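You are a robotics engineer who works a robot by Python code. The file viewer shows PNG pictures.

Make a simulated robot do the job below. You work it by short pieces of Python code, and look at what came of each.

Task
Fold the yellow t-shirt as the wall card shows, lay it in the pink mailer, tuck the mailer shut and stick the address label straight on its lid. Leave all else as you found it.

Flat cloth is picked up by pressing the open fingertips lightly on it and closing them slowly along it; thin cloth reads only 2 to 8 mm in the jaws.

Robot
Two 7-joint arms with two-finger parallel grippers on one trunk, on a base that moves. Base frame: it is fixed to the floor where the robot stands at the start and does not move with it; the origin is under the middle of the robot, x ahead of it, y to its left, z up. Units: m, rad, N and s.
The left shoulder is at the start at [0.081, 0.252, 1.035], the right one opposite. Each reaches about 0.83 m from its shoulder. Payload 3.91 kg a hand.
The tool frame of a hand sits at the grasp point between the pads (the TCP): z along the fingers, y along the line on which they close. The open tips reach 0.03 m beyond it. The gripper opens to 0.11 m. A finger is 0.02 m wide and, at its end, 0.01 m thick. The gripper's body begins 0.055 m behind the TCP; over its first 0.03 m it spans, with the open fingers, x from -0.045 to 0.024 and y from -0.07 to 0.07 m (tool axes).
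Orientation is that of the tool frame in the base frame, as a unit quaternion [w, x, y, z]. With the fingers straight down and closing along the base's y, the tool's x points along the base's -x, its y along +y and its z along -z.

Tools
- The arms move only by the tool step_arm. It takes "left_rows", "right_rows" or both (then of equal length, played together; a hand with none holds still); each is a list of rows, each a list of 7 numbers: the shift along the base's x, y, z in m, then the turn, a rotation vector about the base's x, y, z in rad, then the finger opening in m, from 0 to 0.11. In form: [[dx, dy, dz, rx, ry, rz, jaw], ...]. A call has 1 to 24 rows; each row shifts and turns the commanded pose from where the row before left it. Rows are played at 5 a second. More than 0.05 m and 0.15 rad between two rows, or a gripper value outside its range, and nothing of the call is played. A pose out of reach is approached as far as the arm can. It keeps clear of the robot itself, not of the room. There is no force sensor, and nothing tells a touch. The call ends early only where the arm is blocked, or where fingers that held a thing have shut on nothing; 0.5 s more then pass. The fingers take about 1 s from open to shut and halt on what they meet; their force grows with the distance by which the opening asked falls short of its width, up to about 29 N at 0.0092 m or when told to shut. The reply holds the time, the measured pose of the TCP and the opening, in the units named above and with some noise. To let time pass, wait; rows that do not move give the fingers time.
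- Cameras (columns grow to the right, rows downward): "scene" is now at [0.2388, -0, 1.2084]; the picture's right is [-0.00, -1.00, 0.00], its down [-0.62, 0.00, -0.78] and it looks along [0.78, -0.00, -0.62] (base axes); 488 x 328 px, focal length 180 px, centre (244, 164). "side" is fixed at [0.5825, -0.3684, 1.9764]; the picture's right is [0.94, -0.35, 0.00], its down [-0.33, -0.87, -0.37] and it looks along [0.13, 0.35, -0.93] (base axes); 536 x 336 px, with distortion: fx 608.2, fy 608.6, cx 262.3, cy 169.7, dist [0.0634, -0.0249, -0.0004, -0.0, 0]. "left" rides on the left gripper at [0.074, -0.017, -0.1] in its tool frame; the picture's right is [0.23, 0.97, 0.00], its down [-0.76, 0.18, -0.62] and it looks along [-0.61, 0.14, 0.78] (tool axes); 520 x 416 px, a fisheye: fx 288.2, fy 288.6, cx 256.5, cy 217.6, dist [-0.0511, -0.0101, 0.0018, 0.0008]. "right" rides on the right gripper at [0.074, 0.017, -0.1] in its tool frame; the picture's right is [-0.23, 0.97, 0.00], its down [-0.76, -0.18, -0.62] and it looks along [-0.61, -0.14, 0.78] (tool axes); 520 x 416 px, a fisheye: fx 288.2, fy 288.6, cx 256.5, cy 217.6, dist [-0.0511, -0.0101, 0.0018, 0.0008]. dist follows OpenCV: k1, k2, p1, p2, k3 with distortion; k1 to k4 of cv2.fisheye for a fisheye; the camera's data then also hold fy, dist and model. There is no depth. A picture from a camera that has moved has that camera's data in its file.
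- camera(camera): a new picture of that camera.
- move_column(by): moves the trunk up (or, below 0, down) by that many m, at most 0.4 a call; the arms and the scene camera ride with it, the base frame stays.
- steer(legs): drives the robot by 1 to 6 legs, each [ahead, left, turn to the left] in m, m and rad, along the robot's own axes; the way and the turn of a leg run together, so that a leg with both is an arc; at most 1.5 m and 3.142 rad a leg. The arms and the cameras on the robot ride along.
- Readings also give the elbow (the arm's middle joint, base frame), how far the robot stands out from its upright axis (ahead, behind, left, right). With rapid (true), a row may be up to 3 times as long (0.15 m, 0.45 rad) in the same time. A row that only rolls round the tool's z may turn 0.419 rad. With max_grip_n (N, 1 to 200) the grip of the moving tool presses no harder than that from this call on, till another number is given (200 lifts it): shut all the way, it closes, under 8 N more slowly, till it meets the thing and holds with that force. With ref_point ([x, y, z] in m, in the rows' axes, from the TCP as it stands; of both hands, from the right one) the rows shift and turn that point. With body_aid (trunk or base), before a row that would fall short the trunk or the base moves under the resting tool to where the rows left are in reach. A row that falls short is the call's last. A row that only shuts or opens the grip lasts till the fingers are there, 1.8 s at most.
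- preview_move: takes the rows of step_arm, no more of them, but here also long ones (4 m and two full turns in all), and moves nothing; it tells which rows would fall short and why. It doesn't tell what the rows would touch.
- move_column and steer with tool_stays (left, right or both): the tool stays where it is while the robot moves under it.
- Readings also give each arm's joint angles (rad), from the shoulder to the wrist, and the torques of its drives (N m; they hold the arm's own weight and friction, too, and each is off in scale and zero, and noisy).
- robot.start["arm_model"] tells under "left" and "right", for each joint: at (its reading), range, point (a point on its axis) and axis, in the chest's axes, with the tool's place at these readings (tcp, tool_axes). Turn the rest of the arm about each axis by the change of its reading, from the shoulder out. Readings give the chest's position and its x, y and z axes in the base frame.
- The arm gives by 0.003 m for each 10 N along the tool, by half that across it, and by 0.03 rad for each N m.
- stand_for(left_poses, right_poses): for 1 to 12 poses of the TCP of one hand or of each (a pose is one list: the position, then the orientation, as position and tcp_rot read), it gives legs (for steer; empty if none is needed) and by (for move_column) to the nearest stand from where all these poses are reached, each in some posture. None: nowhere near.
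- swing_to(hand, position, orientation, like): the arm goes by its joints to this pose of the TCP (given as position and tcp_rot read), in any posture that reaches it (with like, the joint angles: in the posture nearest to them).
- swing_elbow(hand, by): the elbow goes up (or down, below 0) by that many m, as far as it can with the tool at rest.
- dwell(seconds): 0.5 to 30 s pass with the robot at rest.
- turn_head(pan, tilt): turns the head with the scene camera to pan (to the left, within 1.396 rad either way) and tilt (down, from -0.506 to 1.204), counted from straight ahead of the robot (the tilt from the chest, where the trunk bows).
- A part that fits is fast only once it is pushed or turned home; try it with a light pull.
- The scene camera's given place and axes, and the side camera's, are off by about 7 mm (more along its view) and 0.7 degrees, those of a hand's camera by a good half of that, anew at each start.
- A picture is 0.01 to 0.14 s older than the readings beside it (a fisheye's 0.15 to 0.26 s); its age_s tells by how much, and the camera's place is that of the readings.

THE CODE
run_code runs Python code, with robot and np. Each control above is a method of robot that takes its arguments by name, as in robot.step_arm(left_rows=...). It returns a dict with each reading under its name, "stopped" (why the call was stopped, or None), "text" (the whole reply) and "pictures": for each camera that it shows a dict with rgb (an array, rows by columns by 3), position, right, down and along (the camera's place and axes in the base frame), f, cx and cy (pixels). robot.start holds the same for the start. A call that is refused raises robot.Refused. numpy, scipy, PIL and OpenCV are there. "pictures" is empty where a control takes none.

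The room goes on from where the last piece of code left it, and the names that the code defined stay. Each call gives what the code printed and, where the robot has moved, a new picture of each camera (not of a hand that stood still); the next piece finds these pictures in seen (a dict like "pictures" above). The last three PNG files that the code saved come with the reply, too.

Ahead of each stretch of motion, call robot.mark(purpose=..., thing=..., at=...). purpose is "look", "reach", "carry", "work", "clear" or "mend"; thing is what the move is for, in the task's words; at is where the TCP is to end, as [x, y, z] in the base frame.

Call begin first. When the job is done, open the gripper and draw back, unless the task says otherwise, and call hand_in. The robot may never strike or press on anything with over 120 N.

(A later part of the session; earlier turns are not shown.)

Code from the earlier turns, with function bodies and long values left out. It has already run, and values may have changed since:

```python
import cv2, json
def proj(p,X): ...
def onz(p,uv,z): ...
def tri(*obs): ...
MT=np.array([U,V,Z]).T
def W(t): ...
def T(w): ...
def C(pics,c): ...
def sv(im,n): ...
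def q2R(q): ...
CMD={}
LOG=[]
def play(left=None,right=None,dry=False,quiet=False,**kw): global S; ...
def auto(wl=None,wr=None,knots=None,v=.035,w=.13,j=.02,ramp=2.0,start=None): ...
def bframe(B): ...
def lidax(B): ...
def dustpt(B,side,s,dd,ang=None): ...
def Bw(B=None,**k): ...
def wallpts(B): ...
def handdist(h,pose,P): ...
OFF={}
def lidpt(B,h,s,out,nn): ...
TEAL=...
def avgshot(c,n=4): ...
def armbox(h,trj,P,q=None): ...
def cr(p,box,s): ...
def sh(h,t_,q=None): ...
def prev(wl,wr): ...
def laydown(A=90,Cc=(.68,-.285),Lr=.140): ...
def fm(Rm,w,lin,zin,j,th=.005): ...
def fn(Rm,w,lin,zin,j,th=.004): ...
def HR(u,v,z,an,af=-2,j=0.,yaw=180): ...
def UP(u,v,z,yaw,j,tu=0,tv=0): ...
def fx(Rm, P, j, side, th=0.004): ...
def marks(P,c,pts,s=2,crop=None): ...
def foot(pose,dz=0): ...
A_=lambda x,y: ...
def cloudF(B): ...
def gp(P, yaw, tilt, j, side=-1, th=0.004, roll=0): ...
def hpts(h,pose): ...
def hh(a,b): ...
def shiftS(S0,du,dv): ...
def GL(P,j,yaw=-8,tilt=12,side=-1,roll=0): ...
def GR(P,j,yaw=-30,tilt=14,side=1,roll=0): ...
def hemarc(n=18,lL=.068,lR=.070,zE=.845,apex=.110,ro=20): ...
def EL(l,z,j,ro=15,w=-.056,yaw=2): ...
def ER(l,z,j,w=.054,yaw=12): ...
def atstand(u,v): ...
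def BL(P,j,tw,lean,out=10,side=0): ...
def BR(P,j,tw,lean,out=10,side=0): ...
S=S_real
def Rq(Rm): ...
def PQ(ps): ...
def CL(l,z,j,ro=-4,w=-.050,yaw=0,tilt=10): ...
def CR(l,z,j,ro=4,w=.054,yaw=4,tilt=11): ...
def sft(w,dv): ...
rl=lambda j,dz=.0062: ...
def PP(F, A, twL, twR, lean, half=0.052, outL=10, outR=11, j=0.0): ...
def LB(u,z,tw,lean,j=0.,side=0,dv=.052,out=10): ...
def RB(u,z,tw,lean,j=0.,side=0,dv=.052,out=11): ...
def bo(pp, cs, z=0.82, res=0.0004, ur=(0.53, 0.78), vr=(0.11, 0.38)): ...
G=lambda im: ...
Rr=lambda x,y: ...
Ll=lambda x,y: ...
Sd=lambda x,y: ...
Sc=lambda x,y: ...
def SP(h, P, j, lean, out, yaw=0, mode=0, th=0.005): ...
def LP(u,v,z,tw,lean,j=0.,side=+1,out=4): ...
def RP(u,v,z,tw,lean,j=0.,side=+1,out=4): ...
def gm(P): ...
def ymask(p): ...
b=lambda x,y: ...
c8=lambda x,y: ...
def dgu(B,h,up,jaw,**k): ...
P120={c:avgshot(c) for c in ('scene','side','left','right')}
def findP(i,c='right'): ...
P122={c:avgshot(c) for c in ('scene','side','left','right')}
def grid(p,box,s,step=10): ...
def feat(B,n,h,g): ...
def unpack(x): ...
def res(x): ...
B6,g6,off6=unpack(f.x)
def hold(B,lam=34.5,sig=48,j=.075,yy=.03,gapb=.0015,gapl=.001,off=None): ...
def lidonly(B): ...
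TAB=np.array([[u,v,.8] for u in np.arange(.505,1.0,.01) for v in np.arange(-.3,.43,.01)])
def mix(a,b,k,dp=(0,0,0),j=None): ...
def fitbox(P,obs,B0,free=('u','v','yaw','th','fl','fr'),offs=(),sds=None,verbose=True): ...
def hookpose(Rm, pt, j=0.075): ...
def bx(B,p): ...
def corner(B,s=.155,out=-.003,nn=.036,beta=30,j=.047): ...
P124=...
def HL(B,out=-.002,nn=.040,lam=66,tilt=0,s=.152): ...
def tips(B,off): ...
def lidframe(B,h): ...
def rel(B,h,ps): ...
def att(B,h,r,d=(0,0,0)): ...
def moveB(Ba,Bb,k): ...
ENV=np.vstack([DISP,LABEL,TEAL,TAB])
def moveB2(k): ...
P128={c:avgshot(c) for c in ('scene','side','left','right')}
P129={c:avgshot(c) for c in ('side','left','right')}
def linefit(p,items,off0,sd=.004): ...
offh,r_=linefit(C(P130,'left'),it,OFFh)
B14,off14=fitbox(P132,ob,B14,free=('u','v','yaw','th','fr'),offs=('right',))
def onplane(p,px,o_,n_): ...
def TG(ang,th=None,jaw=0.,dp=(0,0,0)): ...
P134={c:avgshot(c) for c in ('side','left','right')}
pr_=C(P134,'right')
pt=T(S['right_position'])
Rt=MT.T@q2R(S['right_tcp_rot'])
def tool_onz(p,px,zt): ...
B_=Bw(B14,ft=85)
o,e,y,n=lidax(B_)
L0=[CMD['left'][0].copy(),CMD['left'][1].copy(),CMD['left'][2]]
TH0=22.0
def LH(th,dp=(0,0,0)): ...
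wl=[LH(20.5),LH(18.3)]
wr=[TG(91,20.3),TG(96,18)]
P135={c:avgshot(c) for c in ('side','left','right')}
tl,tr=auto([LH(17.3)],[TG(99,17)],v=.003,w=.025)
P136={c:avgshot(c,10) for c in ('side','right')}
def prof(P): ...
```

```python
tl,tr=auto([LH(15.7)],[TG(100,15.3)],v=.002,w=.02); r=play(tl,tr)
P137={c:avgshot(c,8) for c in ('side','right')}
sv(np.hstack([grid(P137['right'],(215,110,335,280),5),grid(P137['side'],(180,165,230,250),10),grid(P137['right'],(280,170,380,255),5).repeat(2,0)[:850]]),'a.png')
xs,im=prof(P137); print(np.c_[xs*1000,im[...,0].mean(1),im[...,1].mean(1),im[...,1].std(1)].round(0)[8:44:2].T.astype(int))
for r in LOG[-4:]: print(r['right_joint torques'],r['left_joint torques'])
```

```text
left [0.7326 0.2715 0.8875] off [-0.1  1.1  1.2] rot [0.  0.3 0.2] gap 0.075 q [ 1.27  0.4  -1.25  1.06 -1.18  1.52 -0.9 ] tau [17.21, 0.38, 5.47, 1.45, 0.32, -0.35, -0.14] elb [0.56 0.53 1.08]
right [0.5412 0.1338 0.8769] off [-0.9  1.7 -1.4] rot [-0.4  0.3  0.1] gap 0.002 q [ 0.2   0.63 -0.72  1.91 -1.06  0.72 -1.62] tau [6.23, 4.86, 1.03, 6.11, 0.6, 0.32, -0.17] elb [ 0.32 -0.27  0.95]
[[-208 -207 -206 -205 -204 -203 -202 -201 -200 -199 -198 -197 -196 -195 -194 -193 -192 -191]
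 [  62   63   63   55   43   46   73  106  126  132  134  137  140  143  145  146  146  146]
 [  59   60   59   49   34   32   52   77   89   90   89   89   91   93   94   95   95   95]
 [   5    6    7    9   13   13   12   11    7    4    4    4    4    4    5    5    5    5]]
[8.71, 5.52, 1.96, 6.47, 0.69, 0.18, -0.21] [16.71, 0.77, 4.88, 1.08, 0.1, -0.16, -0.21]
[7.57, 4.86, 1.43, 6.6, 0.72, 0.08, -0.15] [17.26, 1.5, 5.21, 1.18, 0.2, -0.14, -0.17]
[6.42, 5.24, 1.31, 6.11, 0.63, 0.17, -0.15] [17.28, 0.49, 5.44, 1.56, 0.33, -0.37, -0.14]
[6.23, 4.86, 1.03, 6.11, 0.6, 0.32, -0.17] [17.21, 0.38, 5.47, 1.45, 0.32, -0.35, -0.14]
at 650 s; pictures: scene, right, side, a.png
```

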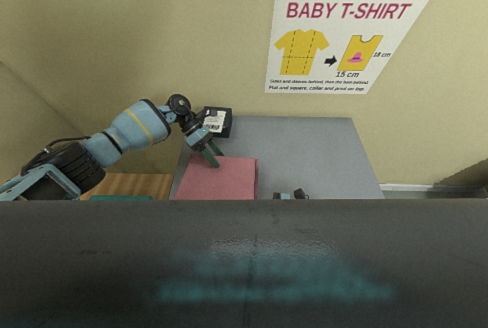

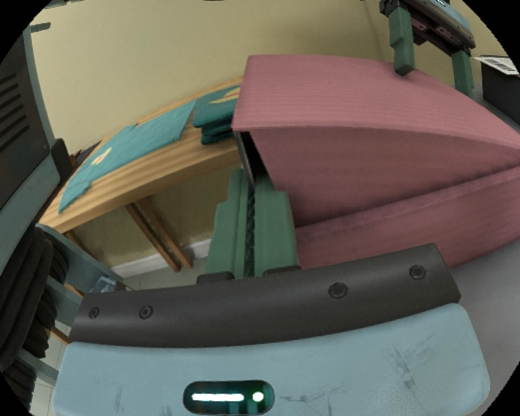

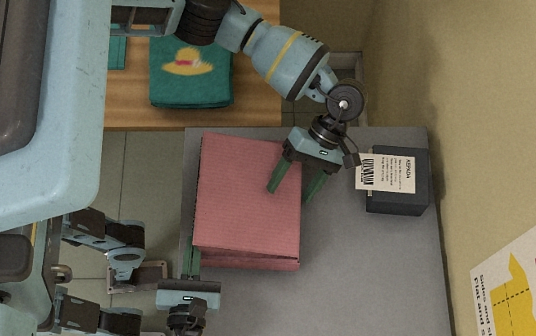

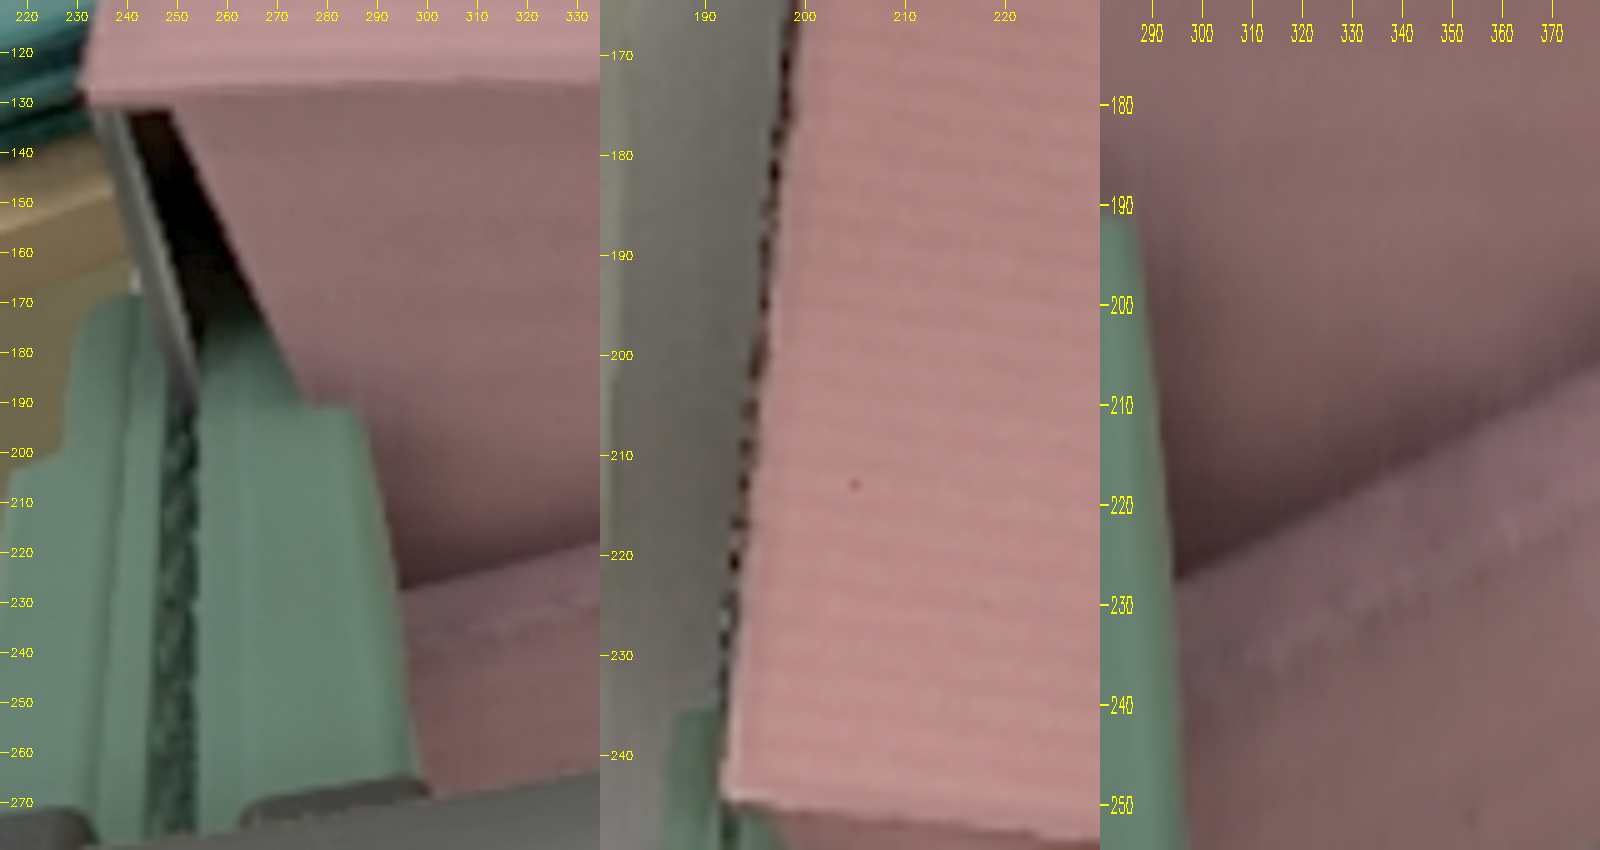

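```python
t0=np.array(S['right_joint torques']); thn=15.3
for th in(14.6,14.0):
    tl,tr=auto([LH(th+.4)],[TG(99.7,th)],v=.002,w=.02); r=play(tl,tr); thn=th
    dt=np.array(r['right_joint torques'])-t0; print(th,dt.round(2))
    if np.hypot(dt[4],dt[5])>.4 or abs(dt[0])>1.0: break
P138={c:avgshot(c,6) for c in ('side','right')}
sv(np.hstack([grid(P138['right'],(215,110,335,280),5),grid(P138['side'],(180,185,230,270),10)]),'a.png')
```

```text
left [0.7325 0.2715 0.8871] off [0.  1.1 1.6] rot [0.  0.3 0.2] gap 0.075 q [ 1.27  0.4  -1.25  1.06 -1.18  1.52 -0.91] tau [16.4, 0.07, 4.98, 0.69, 0.2, -0.2, -0.22] elb [0.56 0.53 1.08]
right [0.5409 0.1337 0.8753] off [-0.8  1.5 -0.6] rot [-0.3  0.4  0.1] gap 0.002 q [ 0.2   0.63 -0.72  1.91 -1.05  0.72 -1.63] tau [6.54, 5.04, 0.7, 5.4, 0.43, 0.1, -0.09] elb [ 0.32 -0.27  0.95]
14.6 [ 0.31  0.18 -0.33 -0.71 -0.17 -0.22  0.08]
left [0.7325 0.2716 0.8868] off [0.1 1.2 1.9] rot [-0.1  0.3  0.2] gap 0.075 q [ 1.27  0.4  -1.25  1.06 -1.18  1.52 -0.91] tau [16.85, -0.05, 5.09, 1.18, 0.17, -0.3, -0.25] elb [0.56 0.53 1.08]
right [0.5407 0.1337 0.8747] off [-0.8  1.6  0.9] rot [-0.3  0.4  0.1] gap 0.002 q [ 0.2   0.62 -0.72  1.9  -1.06  0.72 -1.64] tau [4.38, 5.41, 0.59, 4.28, -0.23, -0.01, -0.23] elb [ 0.32 -0.27  0.95]
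14.0 [-1.85  0.55 -0.44 -1.83 -0.83 -0.33 -0.06]
at 652 s; pictures: scene, side, a.png
```

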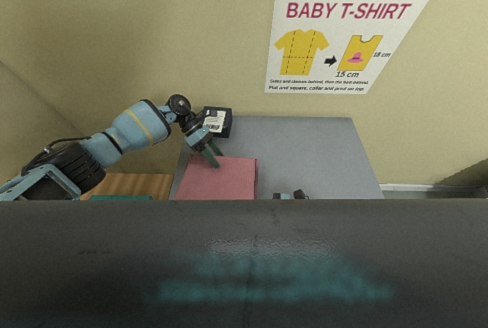

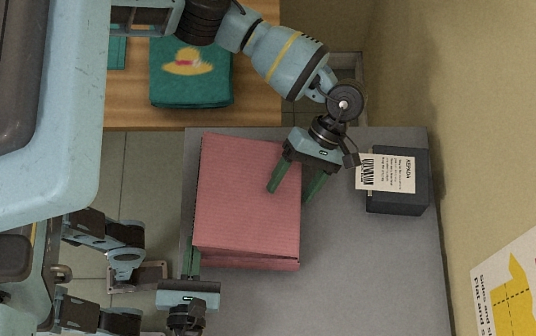

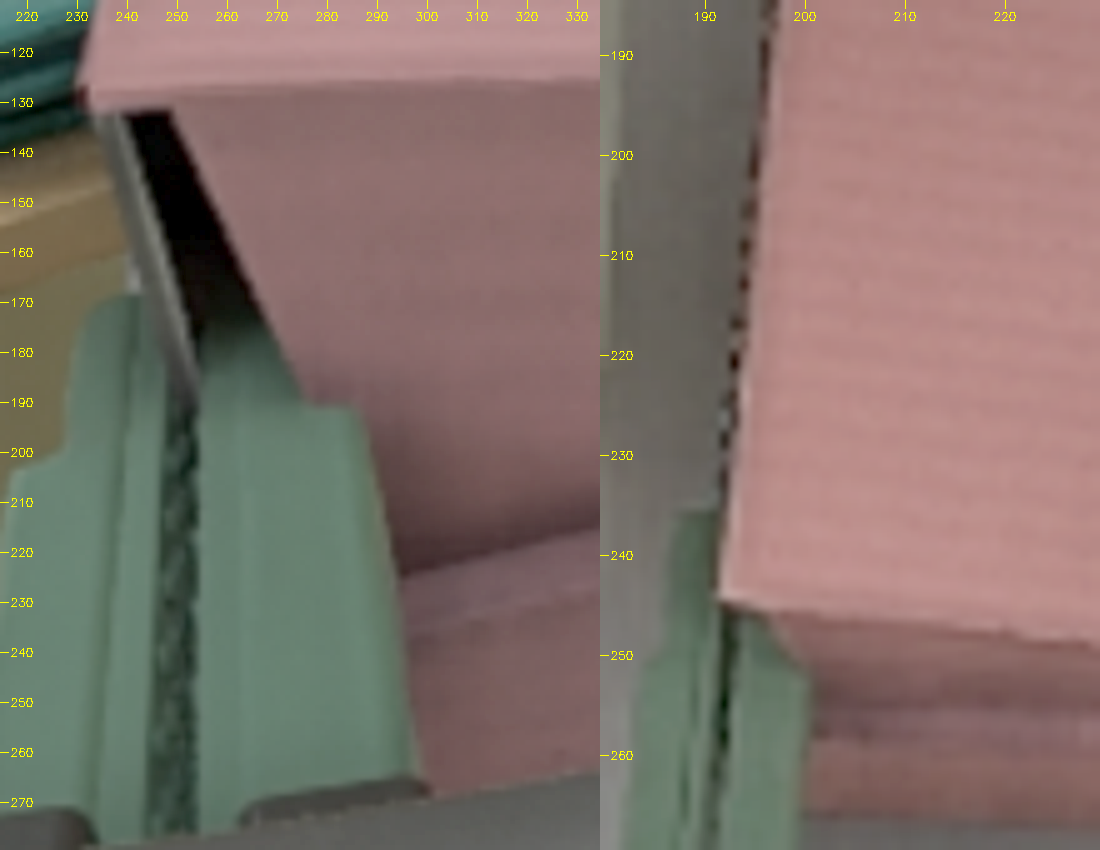

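```python
c1=TG(99.7,14.6); yv=c1[1][:,1]; print(yv)
a1=[c1[0]-yv*.0055+[0,0,.0005],c1[1],0.]; a2=[a1[0],a1[1],.012]
l1=LH(14.0)
r=play([l1,l1,l1],[a1,a2,a2])
P139={c:avgshot(c,6) for c in ('side','right')}
sv(np.hstack([grid(P139['right'],(205,110,335,280),5),grid(P139['side'],(180,185,230,270),10)]),'a.png')
```

```text
[ 0.9954 -0.044  -0.0854]
left [0.7327 0.2716 0.8866] off [0.5 1.2 2.2] rot [-0.1  0.4  0.2] gap 0.075 q [ 1.27  0.4  -1.25  1.06 -1.18  1.52 -0.91] tau [16.62, 0.49, 4.68, 1.01, -0.07, -0.22, -0.23] elb [0.56 0.53 1.08]
right [0.5355 0.1339 0.8759] off [-0.7  1.5 -1. ] rot [ 0.  -0.1 -0. ] gap 0.012 q [ 0.18  0.63 -0.72  1.92 -1.06  0.71 -1.65] tau [6.37, 5.99, 0.61, 5.51, 0.42, 0.28, 0.12] elb [ 0.31 -0.27  0.95]
at 653 s; pictures: scene, right, side, a.png
```

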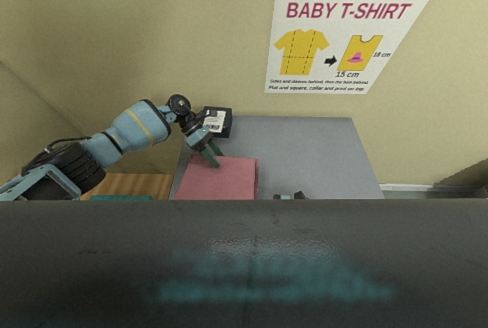

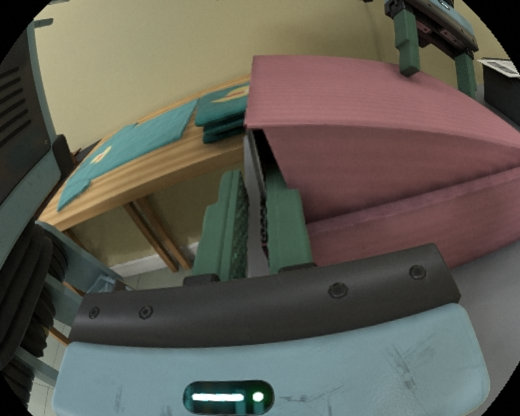

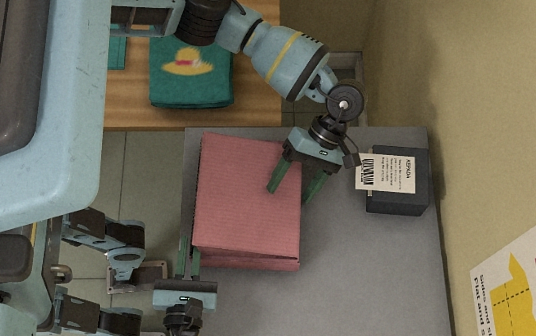

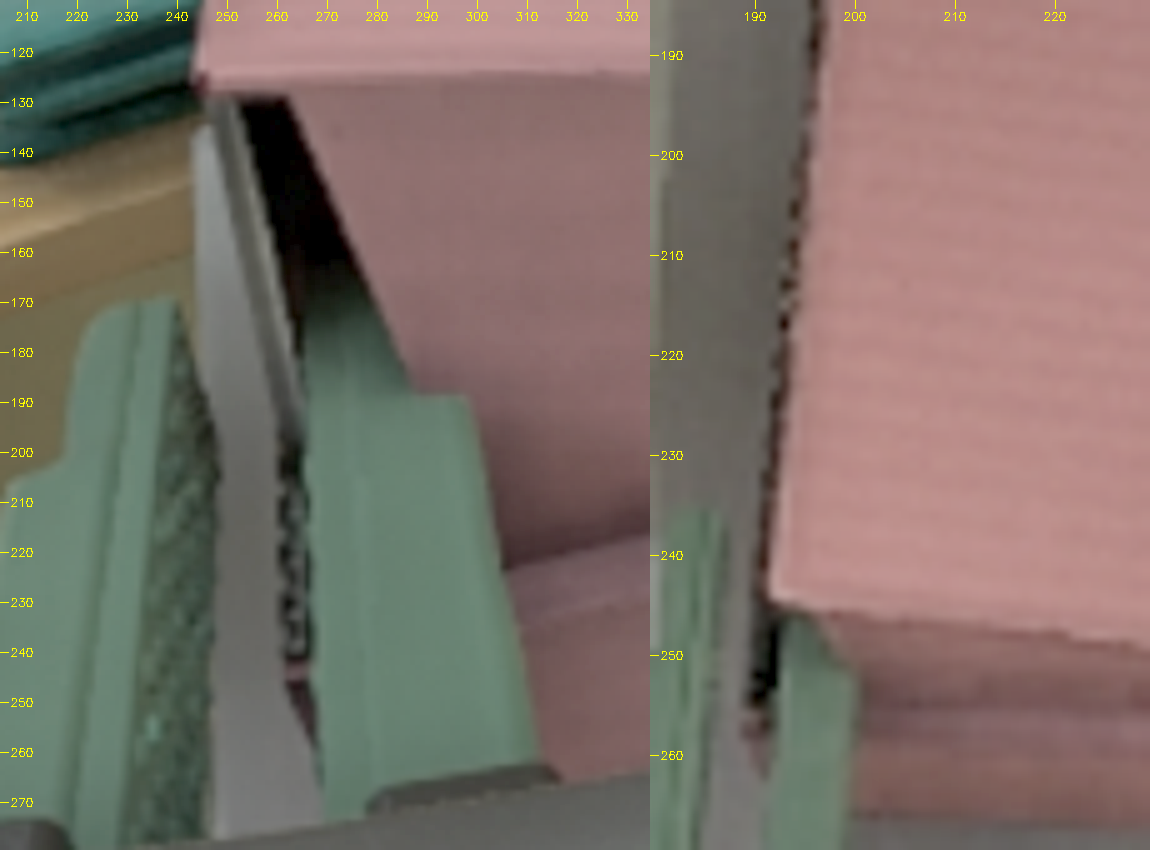

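```python
o,Rb=bframe(B14); c1=CMD['right']
w1=[c1[0]+Rb@[0,-.02,.0012],c1[1],c1[2]]; w2=[c1[0]+Rb@[-.002,-.044,.005],c1[1],c1[2]]
_,tr=auto(None,[w1,w2],v=.008)
robot.mark(purpose='clear',thing='pink mailer, tuck flap',at=[float(x) for x in W(w2[0])])
play(None,tr)
P140={c:avgshot(c,4) for c in ('side','right')}
sv(np.hstack([grid(P140['right'],(200,60,400,260),4),grid(P140['side'],(170,120,330,280),5)]),'a.png')
c0=CMD['left']
for dz in(0,.008,.016,.02):
    a=[c0[0]+[0,0,-dz],c0[1],c0[2]]; B_=Bw(B14,th=max(14.5-dz/.0011,0),ft=95); print(dz,handdist('left',a,lidonly(B_)+offh),handdist('left',a,wallpts(B_)+offh),handdist('left',a,ENV))
```

```text
right [0.5315 0.0895 0.8805] off [-0.8  1.  -1.4] rot [-0.   0.   0.1] gap 0.0119 q [ 0.12  0.73 -0.63  1.95 -0.95  0.77 -1.72] tau [4.89, 6.84, 1.31, 5.82, 0.66, 0.26, 0.03] elb [ 0.3  -0.3   0.97]
0 [0.0029 0.0166 0.0251 0.1181] [0.0595 0.0041 0.0242 0.1173] [0.0811 0.033  0.0357 0.0952]
0.008 [0.0025 0.0211 0.0185 0.1115] [0.055  0.0056 0.0176 0.1106] [0.0732 0.025  0.0312 0.0875]
0.016 [0.0023 0.0256 0.0119 0.105 ] [0.0505 0.0019 0.0111 0.1041] [0.0652 0.017  0.0266 0.0798]
0.02 [-0.0002  0.0278  0.0086  0.1018] [0.0482 0.0041 0.0078 0.1009] [0.0612 0.0131 0.0244 0.0759]
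at 655 s; pictures: scene, right, side, a.png
```

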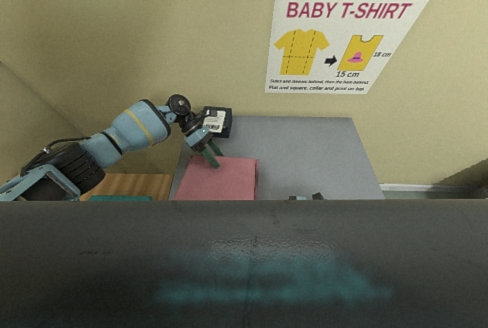

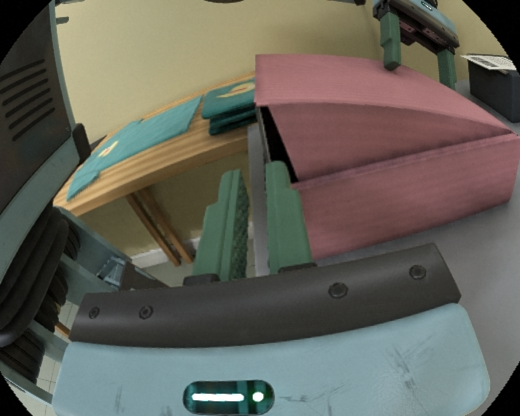

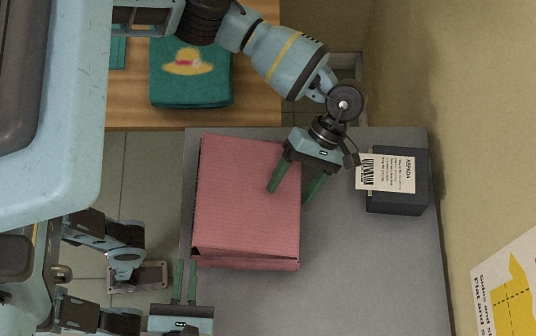

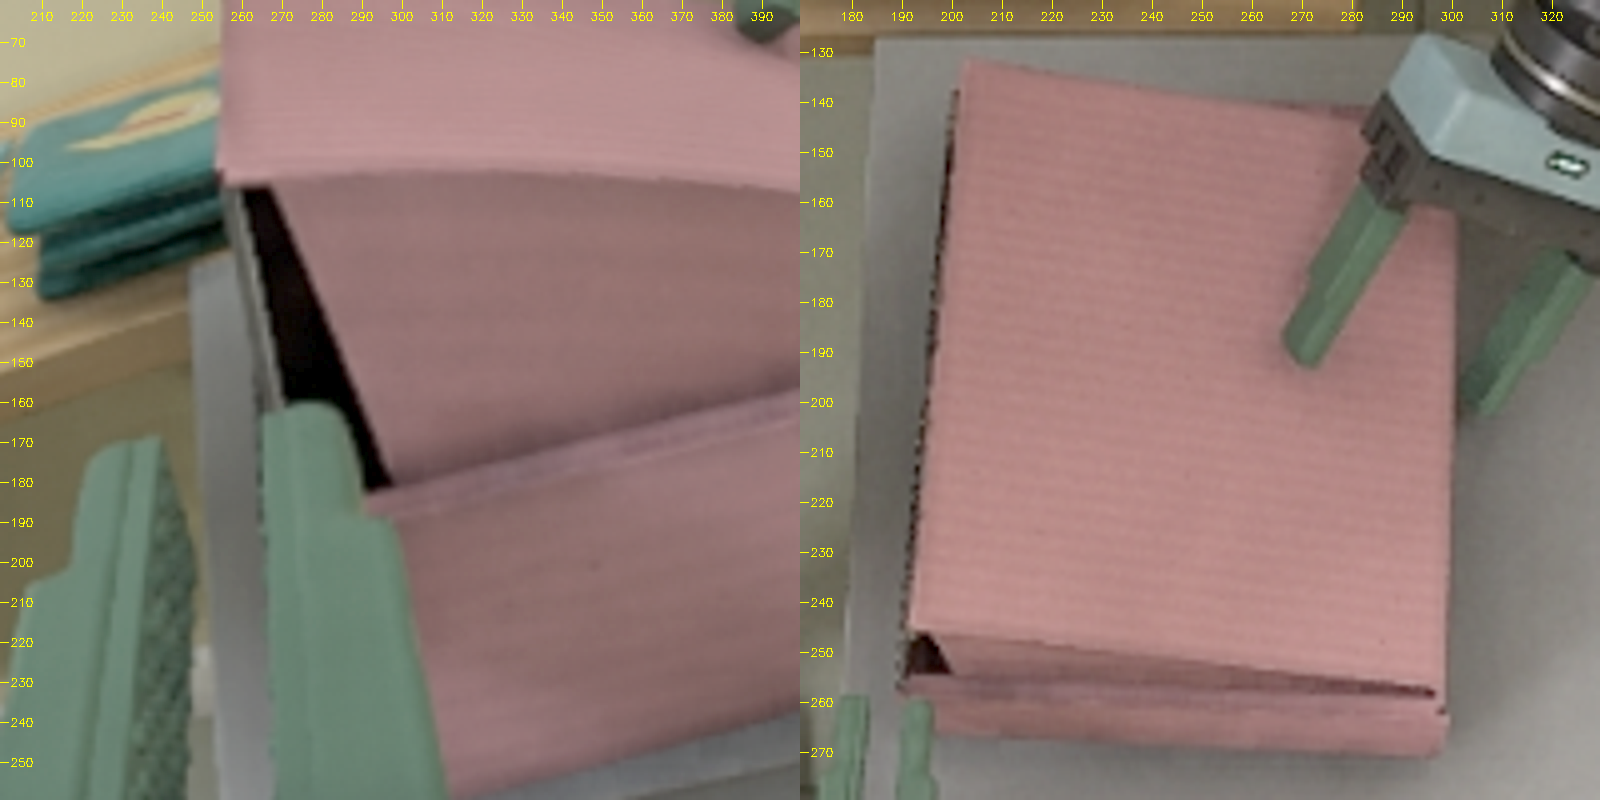

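```python
c0=CMD['left']; w=[c0[0]+Rb@[-.0008,0,-.013],c0[1],c0[2]]
robot.mark(purpose='work',thing='pink mailer, press the lid shut',at=[float(x) for x in W(c0[0]+[0,0,-.018])])
tl,_=auto([w],None,v=.0025); r=play(tl)
P141={c:avgshot(c,4) for c in ('side','right','left')}
sv(np.hstack([grid(P141['right'],(230,60,520,260),3,20),grid(P141['side'],(170,120,370,320),3,20)]),'a.png')
```

```text
left [0.7319 0.2714 0.8758] off [0.5 1.  4.4] rot [-0.2  0.6  0.2] gap 0.0756 q [ 1.26  0.39 -1.25  1.03 -1.19  1.52 -0.93] tau [14.79, 0.61, 3.88, 0.26, -0.59, -0.5, -0.31] elb [0.56 0.52 1.07]
at 657 s; pictures: scene, left, side, a.png
```

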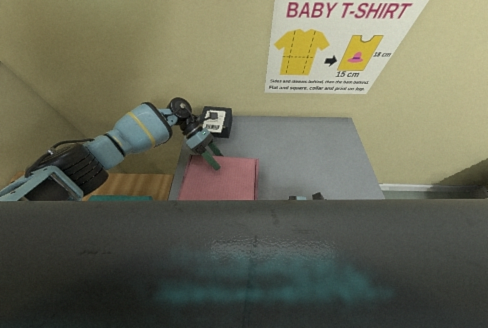

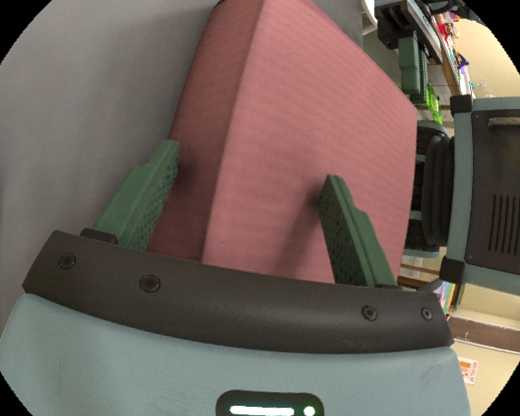

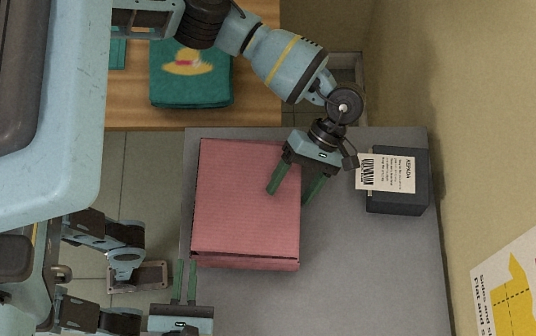

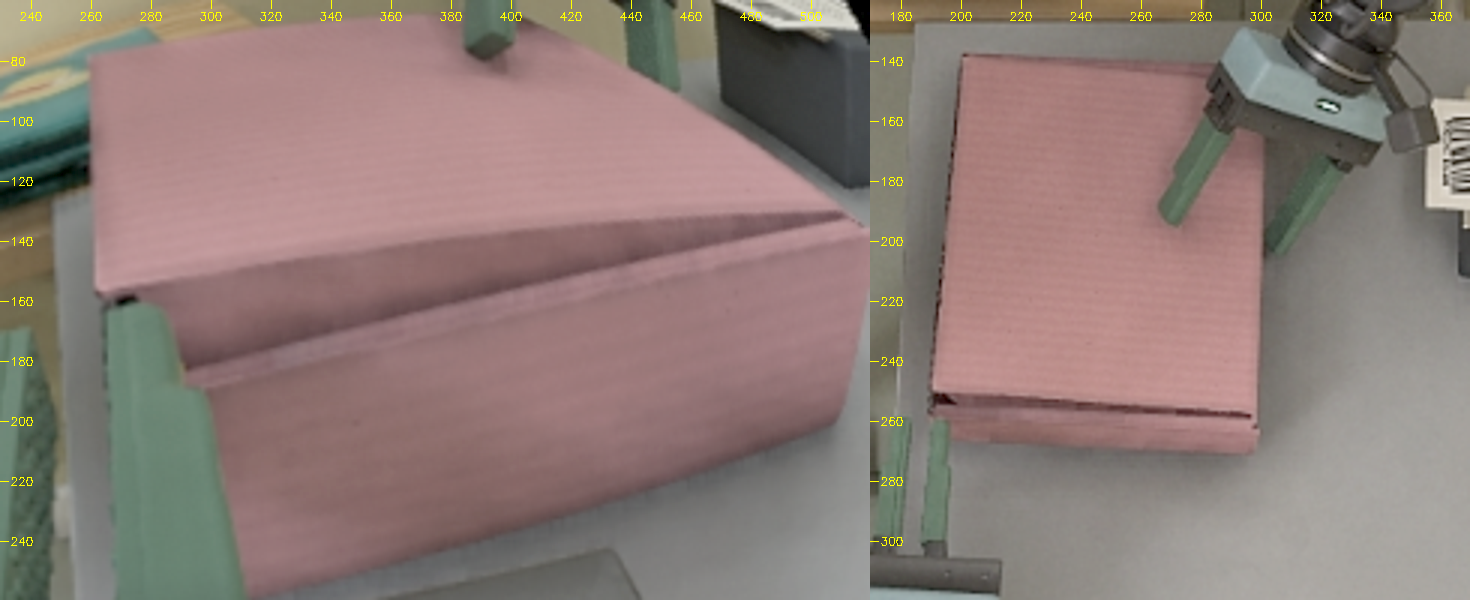

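```python
c0=CMD['left']; w=[c0[0]+Rb@[0,0,-.0068],c0[1],c0[2]]
tl,_=auto([w],None,v=.002); r=play(tl)
P142={c:avgshot(c,4) for c in ('side','right','left')}
sv(np.hstack([grid(P142['right'],(230,60,520,260),3,20),grid(P142['side'],(170,120,370,320),3,20)]),'a.png')
```

```text
left [0.7322 0.2718 0.8681] off [0.8 1.3 3.5] rot [-0.3  0.6  0.1] gap 0.0756 q [ 1.25  0.38 -1.25  1.   -1.19  1.52 -0.95] tau [15.28, 0.6, 3.45, 0.32, -0.61, -0.67, -0.32] elb [0.56 0.52 1.07]
at 658 s; pictures: scene, left, side, a.png
```

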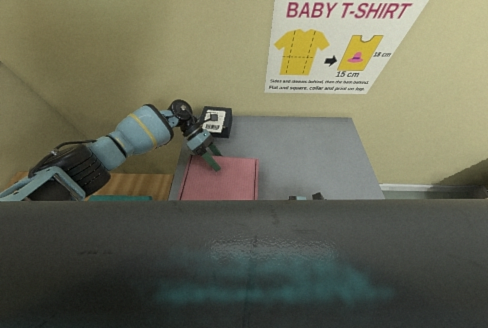

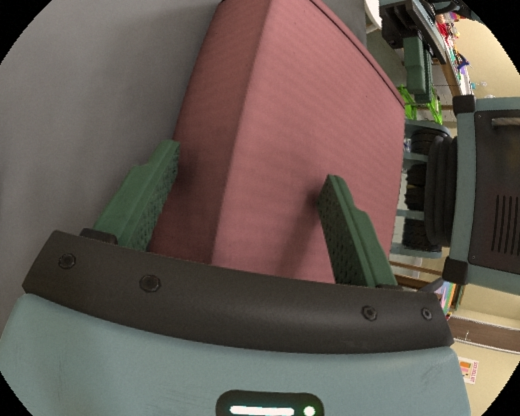

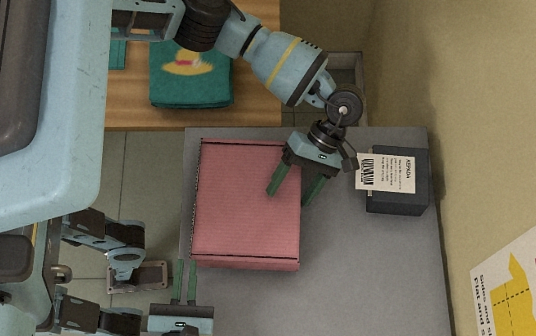

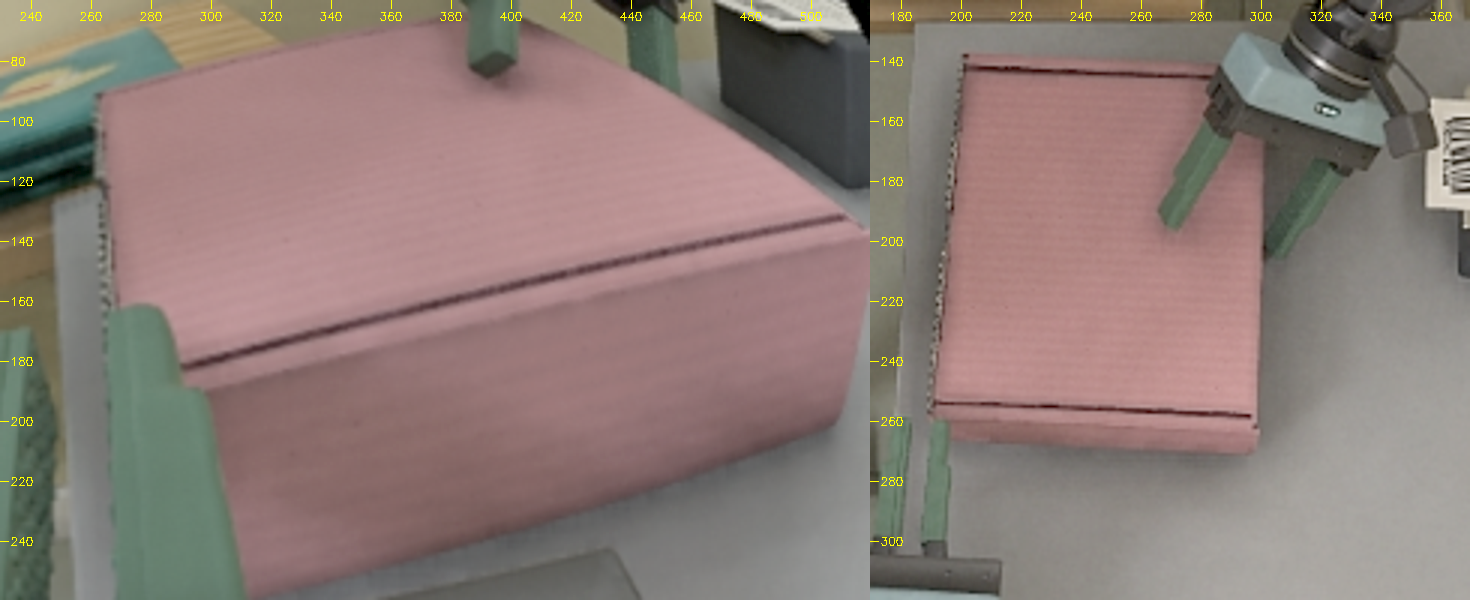

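```python
ims=[G(cr(P124['left'],(0,0,110,160),4)),G(cr(P120['right'],(20,0,150,70),4)),G(cr(P122['right'],(410,0,510,70),6)),G(cr(P128['left'],(0,0,110,75),5))]
H=max(i.shape[0] for i in ims); sv(np.hstack([np.pad(i,((0,H-i.shape[0]),(0,0),(0,0))) for i in ims[:3]]),'a.png')
ims=[G(cr(P140['right'],(455,40,520,135),8)),G(cr(P124['right'],(45,0,135,55),6)),G(cr(P129['left'],(0,0,100,80),5))]
H=max(i.shape[0] for i in ims); sv(np.hstack([np.pad(i,((0,H-i.shape[0]),(0,0),(0,0))) for i in ims]),'b.png')
sv(np.hstack([grid(P129['side'],(345,135,440,225),8),grid(P129['scene'],(190,98,242,143),16,5)]),'c.png')
```

```text
Traceback (most recent call last):
  File "code353", line 5, in <module>
    sv(np.hstack([grid(P129['side'],(345,135,440,225),8),grid(P129['scene'],(190,98,242,143),16,5)]),'c.png')
                                                              ~~~~^^^^^^^^^
KeyError: 'scene'
at 658 s; pictures: a.png, b.png
```

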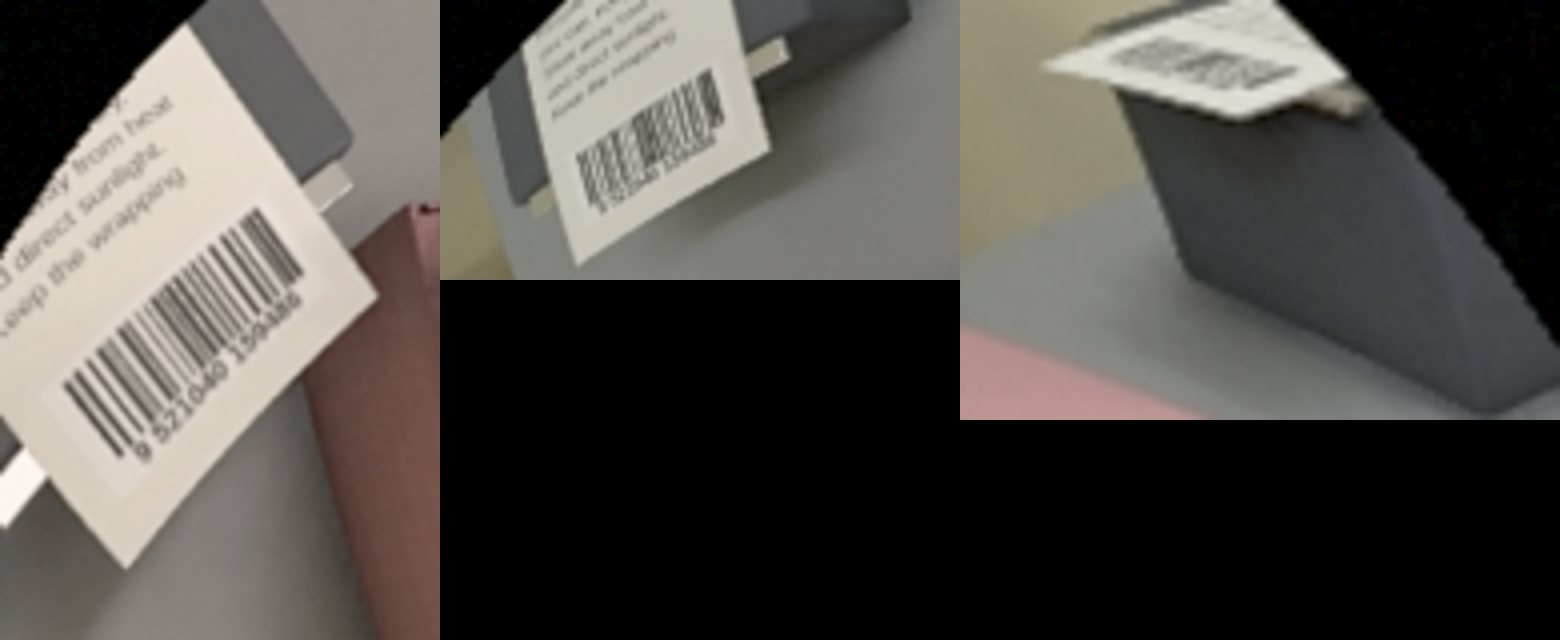

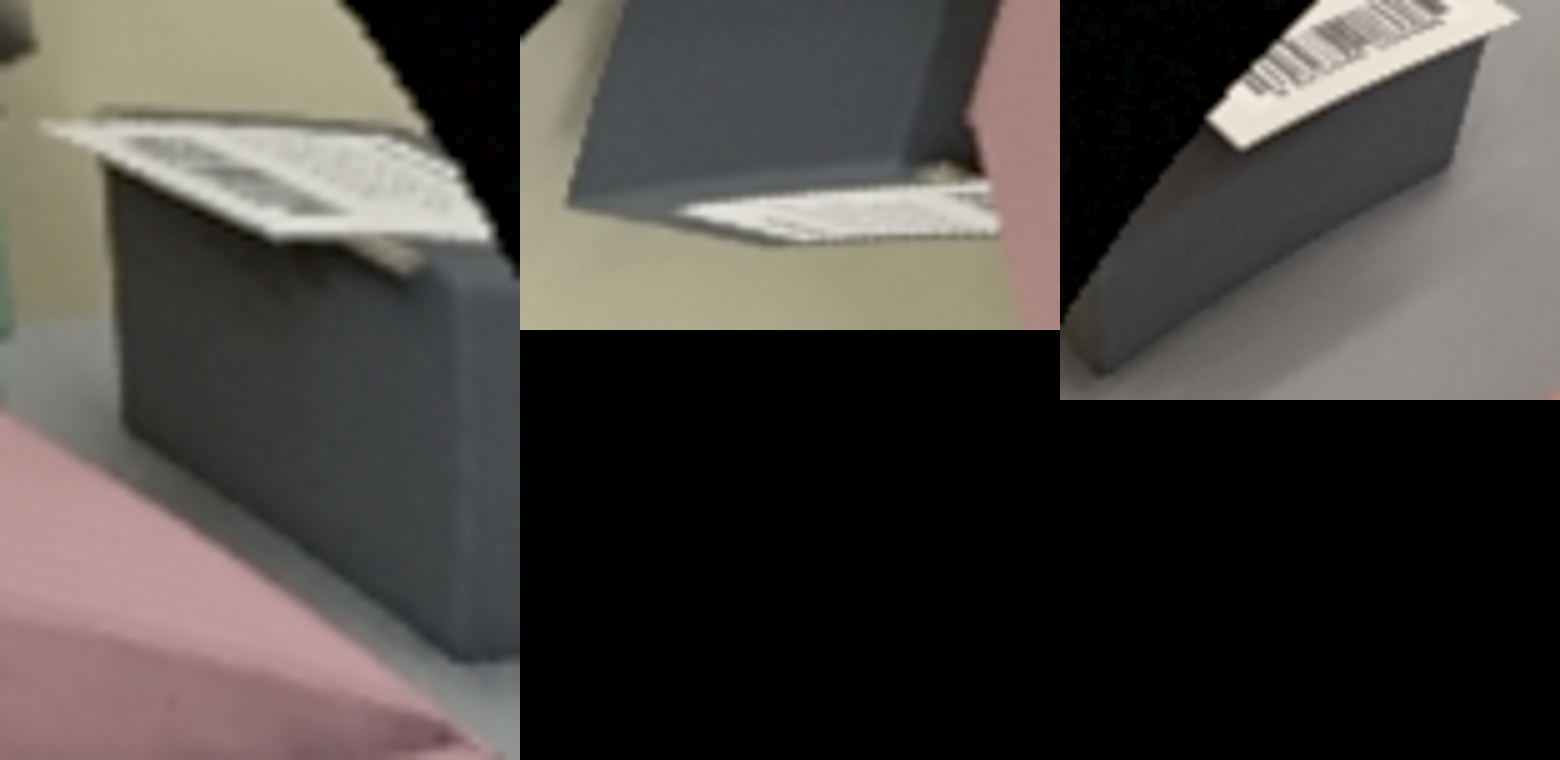

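```python
sv(np.hstack([grid(P128['side'],(345,135,440,225),8),grid(P128['scene'],(190,98,242,143),16,5)]),'c.png')
f1=lambda x,y:np.array([x/4-.5,y/4-.5]); f2=lambda x,y:np.array([20+(x-440)/4-.5,y/4-.5]); f3=lambda x,y:np.array([410+(x-960)/6-.5,y/6-.5]); f4=lambda x,y:np.array([455+x/8-.5,40+y/8-.5]); f5=lambda x,y:np.array([(x-1060)/5-.5,y/5-.5])
c1_,c2_,c3_,c4_,c5_=C(P124,'left'),C(P120,'right'),C(P122,'right'),C(P140,'right'),C(P129,'left')
for nm,o_ in {'NL':[(c1_,f1(127,569)),(c2_,f2(578,266)),(c3_,f3(1042,66)),(c4_,f4(40,126)),(c5_,f5(1243,150))],'NR':[(c1_,f1(379,296)),(c2_,f2(772,150)),(c3_,f3(1232,121)),(c4_,f4(275,239)),(c5_,f5(1521,17))],
 'barR':[(c1_,f1(352,187)),(c2_,f2(790,58)),(c3_,f3(1355,112)),(c4_,f4(405,272))],'barL':[(c1_,f1(7,527)),(c2_,f2(535,217))],'dispR top':[(c1_,f1(355,140)),(c4_,f4(460,290))],'dispR bot':[(c3_,f3(1490,415)),(c4_,f4(462,662)),(c5_,f5(1450,165))],'dispL bot':[(c3_,f3(1190,275)),(c4_,f4(125,430)),(c5_,f5(1100,378))]}.items():
    X,e_=tri(*o_); print(nm,T(X).round(4),np.round(e_,1).tolist())
```

```text
NL [0.8539 0.3357 0.872 ] [[-1.5, -2.0], [0.6, 1.3], [-0.1, -0.2], [0.0, -0.1], [-0.2, 0.1]]
NR [0.8468 0.26   0.8726] [[-2.2, 0.4], [0.7, 2.4], [1.5, -1.2], [0.3, -1.0], [0.1, 1.3]]
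barR [0.8707 0.2456 0.8711] [[-2.1, 0.1], [1.3, 1.5], [0.1, -0.4], [0.6, -0.7]]
barL [0.8795 0.3452 0.8727] [[-1.2, -2.3], [0.3, 1.4]]
dispR top [0.8772 0.2362 0.8707] [[-0.5, 1.5], [0.7, -0.3]]
dispR bot [0.8796 0.2365 0.8003] [[-0.2, 0.4], [0.2, -0.1], [-0.1, -0.2]]
dispL bot [0.8898 0.3534 0.7987] [[-0.1, 0.0], [0.2, -0.1], [0.0, 0.3]]
at 658 s; pictures: c.png
```

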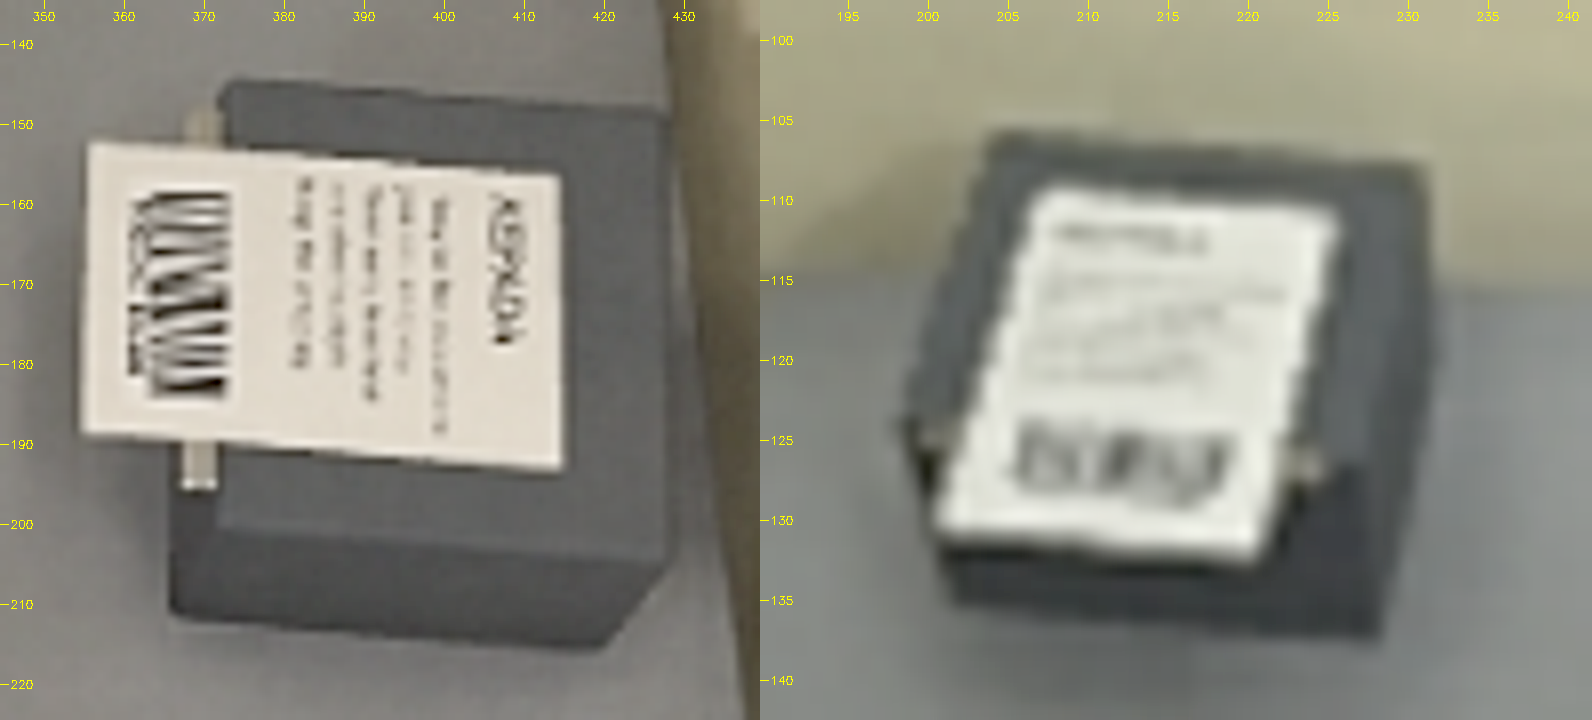

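```python
sd_=C(P128,'side'); cs=[T(onz(sd_,np.array(px),.872)) for px in[(355.5,152.2),(354.6,188.6),(414.4,156.4),(415,193.2)]]; print(np.round(cs,4))
print(S['stands out'],S['chest axes'],T(S['chest position']))
for i in (5,15,20,30,60,100,120): print(i,T(LOG[i]['chest position']).round(3),LOG[i]['chest axes'],LOG[i]['robot x, y, heading'],LOG[i]['trunk travel left (down, up)'])
```

```text
[[0.8532 0.3428 0.872 ]
 [0.8477 0.2662 0.872 ]
 [0.9682 0.3344 0.872 ]
 [0.9628 0.2576 0.872 ]]
[0.62, 0.28, 0.42, 0.54] [[0.9183, -0.3097, -0.2465], [0.3196, 0.9476, 0.0001], [0.2336, -0.0789, 0.9691]] [0.2746 0.1629 1.2361]
5 [0.292 0.008 1.238] [[0.8318, -0.5001, -0.2408], [0.5153, 0.857, 0.0], [0.2064, -0.1241, 0.9706]] [0.2688, -0.0906, -0.542] [-0.486, 0.029]
15 [ 0.414 -0.002  1.236] [[0.667, -0.7031, -0.2463], [0.7255, 0.6882, 0.0001], [0.1695, -0.1788, 0.9692]] [0.3822, -0.1422, -0.816] [-0.485, 0.029]
20 [ 0.413 -0.001  1.237] [[0.6675, -0.7038, -0.2431], [0.7255, 0.6882, 0.0], [0.1673, -0.1763, 0.97]] [0.3822, -0.1422, -0.816] [-0.485, 0.029]
30 [0.277 0.167 1.237] [[0.919, -0.3102, -0.2433], [0.3199, 0.9475, 0.0001], [0.2305, -0.0779, 0.97]] [0.3101, 0.06, -0.325] [-0.485, 0.029]
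60 [0.277 0.167 1.237] [[0.919, -0.3103, -0.2434], [0.3199, 0.9475, -0.0001], [0.2306, -0.0778, 0.9699]] [0.3101, 0.06, -0.325] [-0.485, 0.029]
100 [ 0.281 -0.098  1.236] [[0.918, -0.3114, -0.2455], [0.3212, 0.947, 0.0001], [0.2325, -0.0789, 0.9694]] [0.2245, -0.1903, -0.33] [-0.485, 0.029]
120 [ 0.279 -0.142  1.237] [[0.9184, -0.3129, -0.2421], [0.3225, 0.9466, -0.0001], [0.2292, -0.078, 0.9702]] [0.2062, -0.2267, -0.332] [-0.486, 0.029]
at 658 s; pictures: none, as the robot has not moved
```

```python
ob=[('side','fout','right',(189,257.7)),('side','fout','left',(200.8,137.5)),('side','bout','right',(299,262.5))]
BC,_=fitbox(P142,ob,Bw(B14,th=0,ft=90,fl=90,fr=90),free=('u','v','yaw'))
LY=np.radians(-4.6); la=np.array([np.cos(LY),np.sin(LY),0]); lb=np.array([np.sin(LY),-np.cos(LY),0]); LA=np.array([.8535,.339,.872])
def lpt(a,b,z=0,A=None): return (LA if A is None else A)+la*a+lb*b+np.array([0,0,z])
LABEL=np.array([lpt(a,b) for a in np.linspace(0,.115,24) for b in np.linspace(0,.076,16)])
DISP=np.array([lpt(a,b,z) for a in np.linspace(.032,.142,12) for b in np.linspace(-.021,.097,25) for z in np.linspace(-.001,-.07,8)]+[lpt(a,b,z) for a in(.0235,.028) for b in np.linspace(-.012,.088,40) for z in(-.001,-.004)])
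BOXC=np.vstack([lidonly(BC),wallpts(BC)]); WOOD=np.array([[u,v,.8] for u in np.arange(.3,.715,.015) for v in np.arange(.44,.8,.015)])
def lgrip(back=0.,psi=24,pit=5,j=.024,a=.0095,b=.023,dz=0,off=np.array([0,0,.003])):
    p_,t_=np.radians([psi,pit]); hz=np.cos(p_)*lb+np.sin(p_)*la; z=np.cos(t_)*hz-np.sin(t_)*np.array([0,0,1.]); y=np.sin(t_)*hz+np.cos(t_)*np.array([0,0,1.]); Rm=np.array([np.cross(y,z),y,z]).T
    return [lpt(a,b,dz)-hz*(.012+back)-z*.018+off,Rm,j]
gL=lgrip(); preL=lgrip(back=.045,dz=.003); c0=CMD['left']
print(gL[0],np.linalg.norm(gL[0]-.19*gL[1][:,2]-[.29,.415,1.231]),[handdist('left',gL,P_+[0,0,.003]) for P_ in(DISP,BOXC,TAB,WOOD)])
wl=[[c0[0]+[.003,.003,.03],c0[1],c0[2]],mix(c0,preL,.12,(-.004,.012,.068),.07),mix(c0,preL,.5,(-.004,.025,.085),.048),mix(c0,preL,.88,(0,.018,.04),.028),preL]
c1=CMD['right']; waitR=UP(.665,.15,.985,-90,.004,tv=18)
wr=[mix(c1,waitR,.12,(-.008,-.012,.03),.012),mix(c1,waitR,.5,(-.008,-.015,.035),.012),[waitR[0],waitR[1],.012]]
print(prev(wl+[gL],wr+[wr[-1]])); tl,tr=auto(wl,wr,v=.024,w=.11); print(len(tl)); sh('left',tl+auto([gL],None,start={'left':tl[-1]})[0]); sh('right',tr)
for nm,P_ in(('box',BOXC),('disp',np.vstack([DISP,LABEL])),('tab',np.vstack([TAB,WOOD,TEAL]))):
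    print(nm,np.array([handdist('left',a,P_+[0,0,.003]).min() for a in tl]).round(3),armbox('left',tl,P_).min(),min(handdist('right',a,P_).min() for a in tr))
print(min(hh(a,b) for a,b in zip(tl,tr)))
```

```text
{'u': 0.7416, 'v': 0.2467, 'yaw': -2.1567} {} [[0.6, 0.4], [-0.3, -1.0], [-0.2, 0.4]]
[0.8512 0.3435 0.8766] 0.6115041499680831 [array([0.0128, 0.0105, 0.056 , 0.0898]), array([0.082 , 0.0775, 0.0433, 0.1428]), array([0.0829, 0.0428, 0.0087, 0.0588]), array([0.1566, 0.1345, 0.0561, 0.1506])]
Traceback (most recent call last):
  File "code356", line 16, in <module>
    print(prev(wl+[gL],wr+[wr[-1]])); tl,tr=auto(wl,wr,v=.024,w=.11); print(len(tl)); sh('left',tl+auto([gL],None,start={'left':tl[-1]})[0]); sh('right',tr)
          ~~~~^^^^^^^^^^^^^^^^^^^^^
  File "code186", line 6, in prev
    return robot.preview_move(**kw)['text']
           ~~~~~~~~~~~~~~~~~~^^^^^^
Refused: give rows for one hand, or as many for the one as for the other
at 658 s; pictures: none, as the robot has not moved
```

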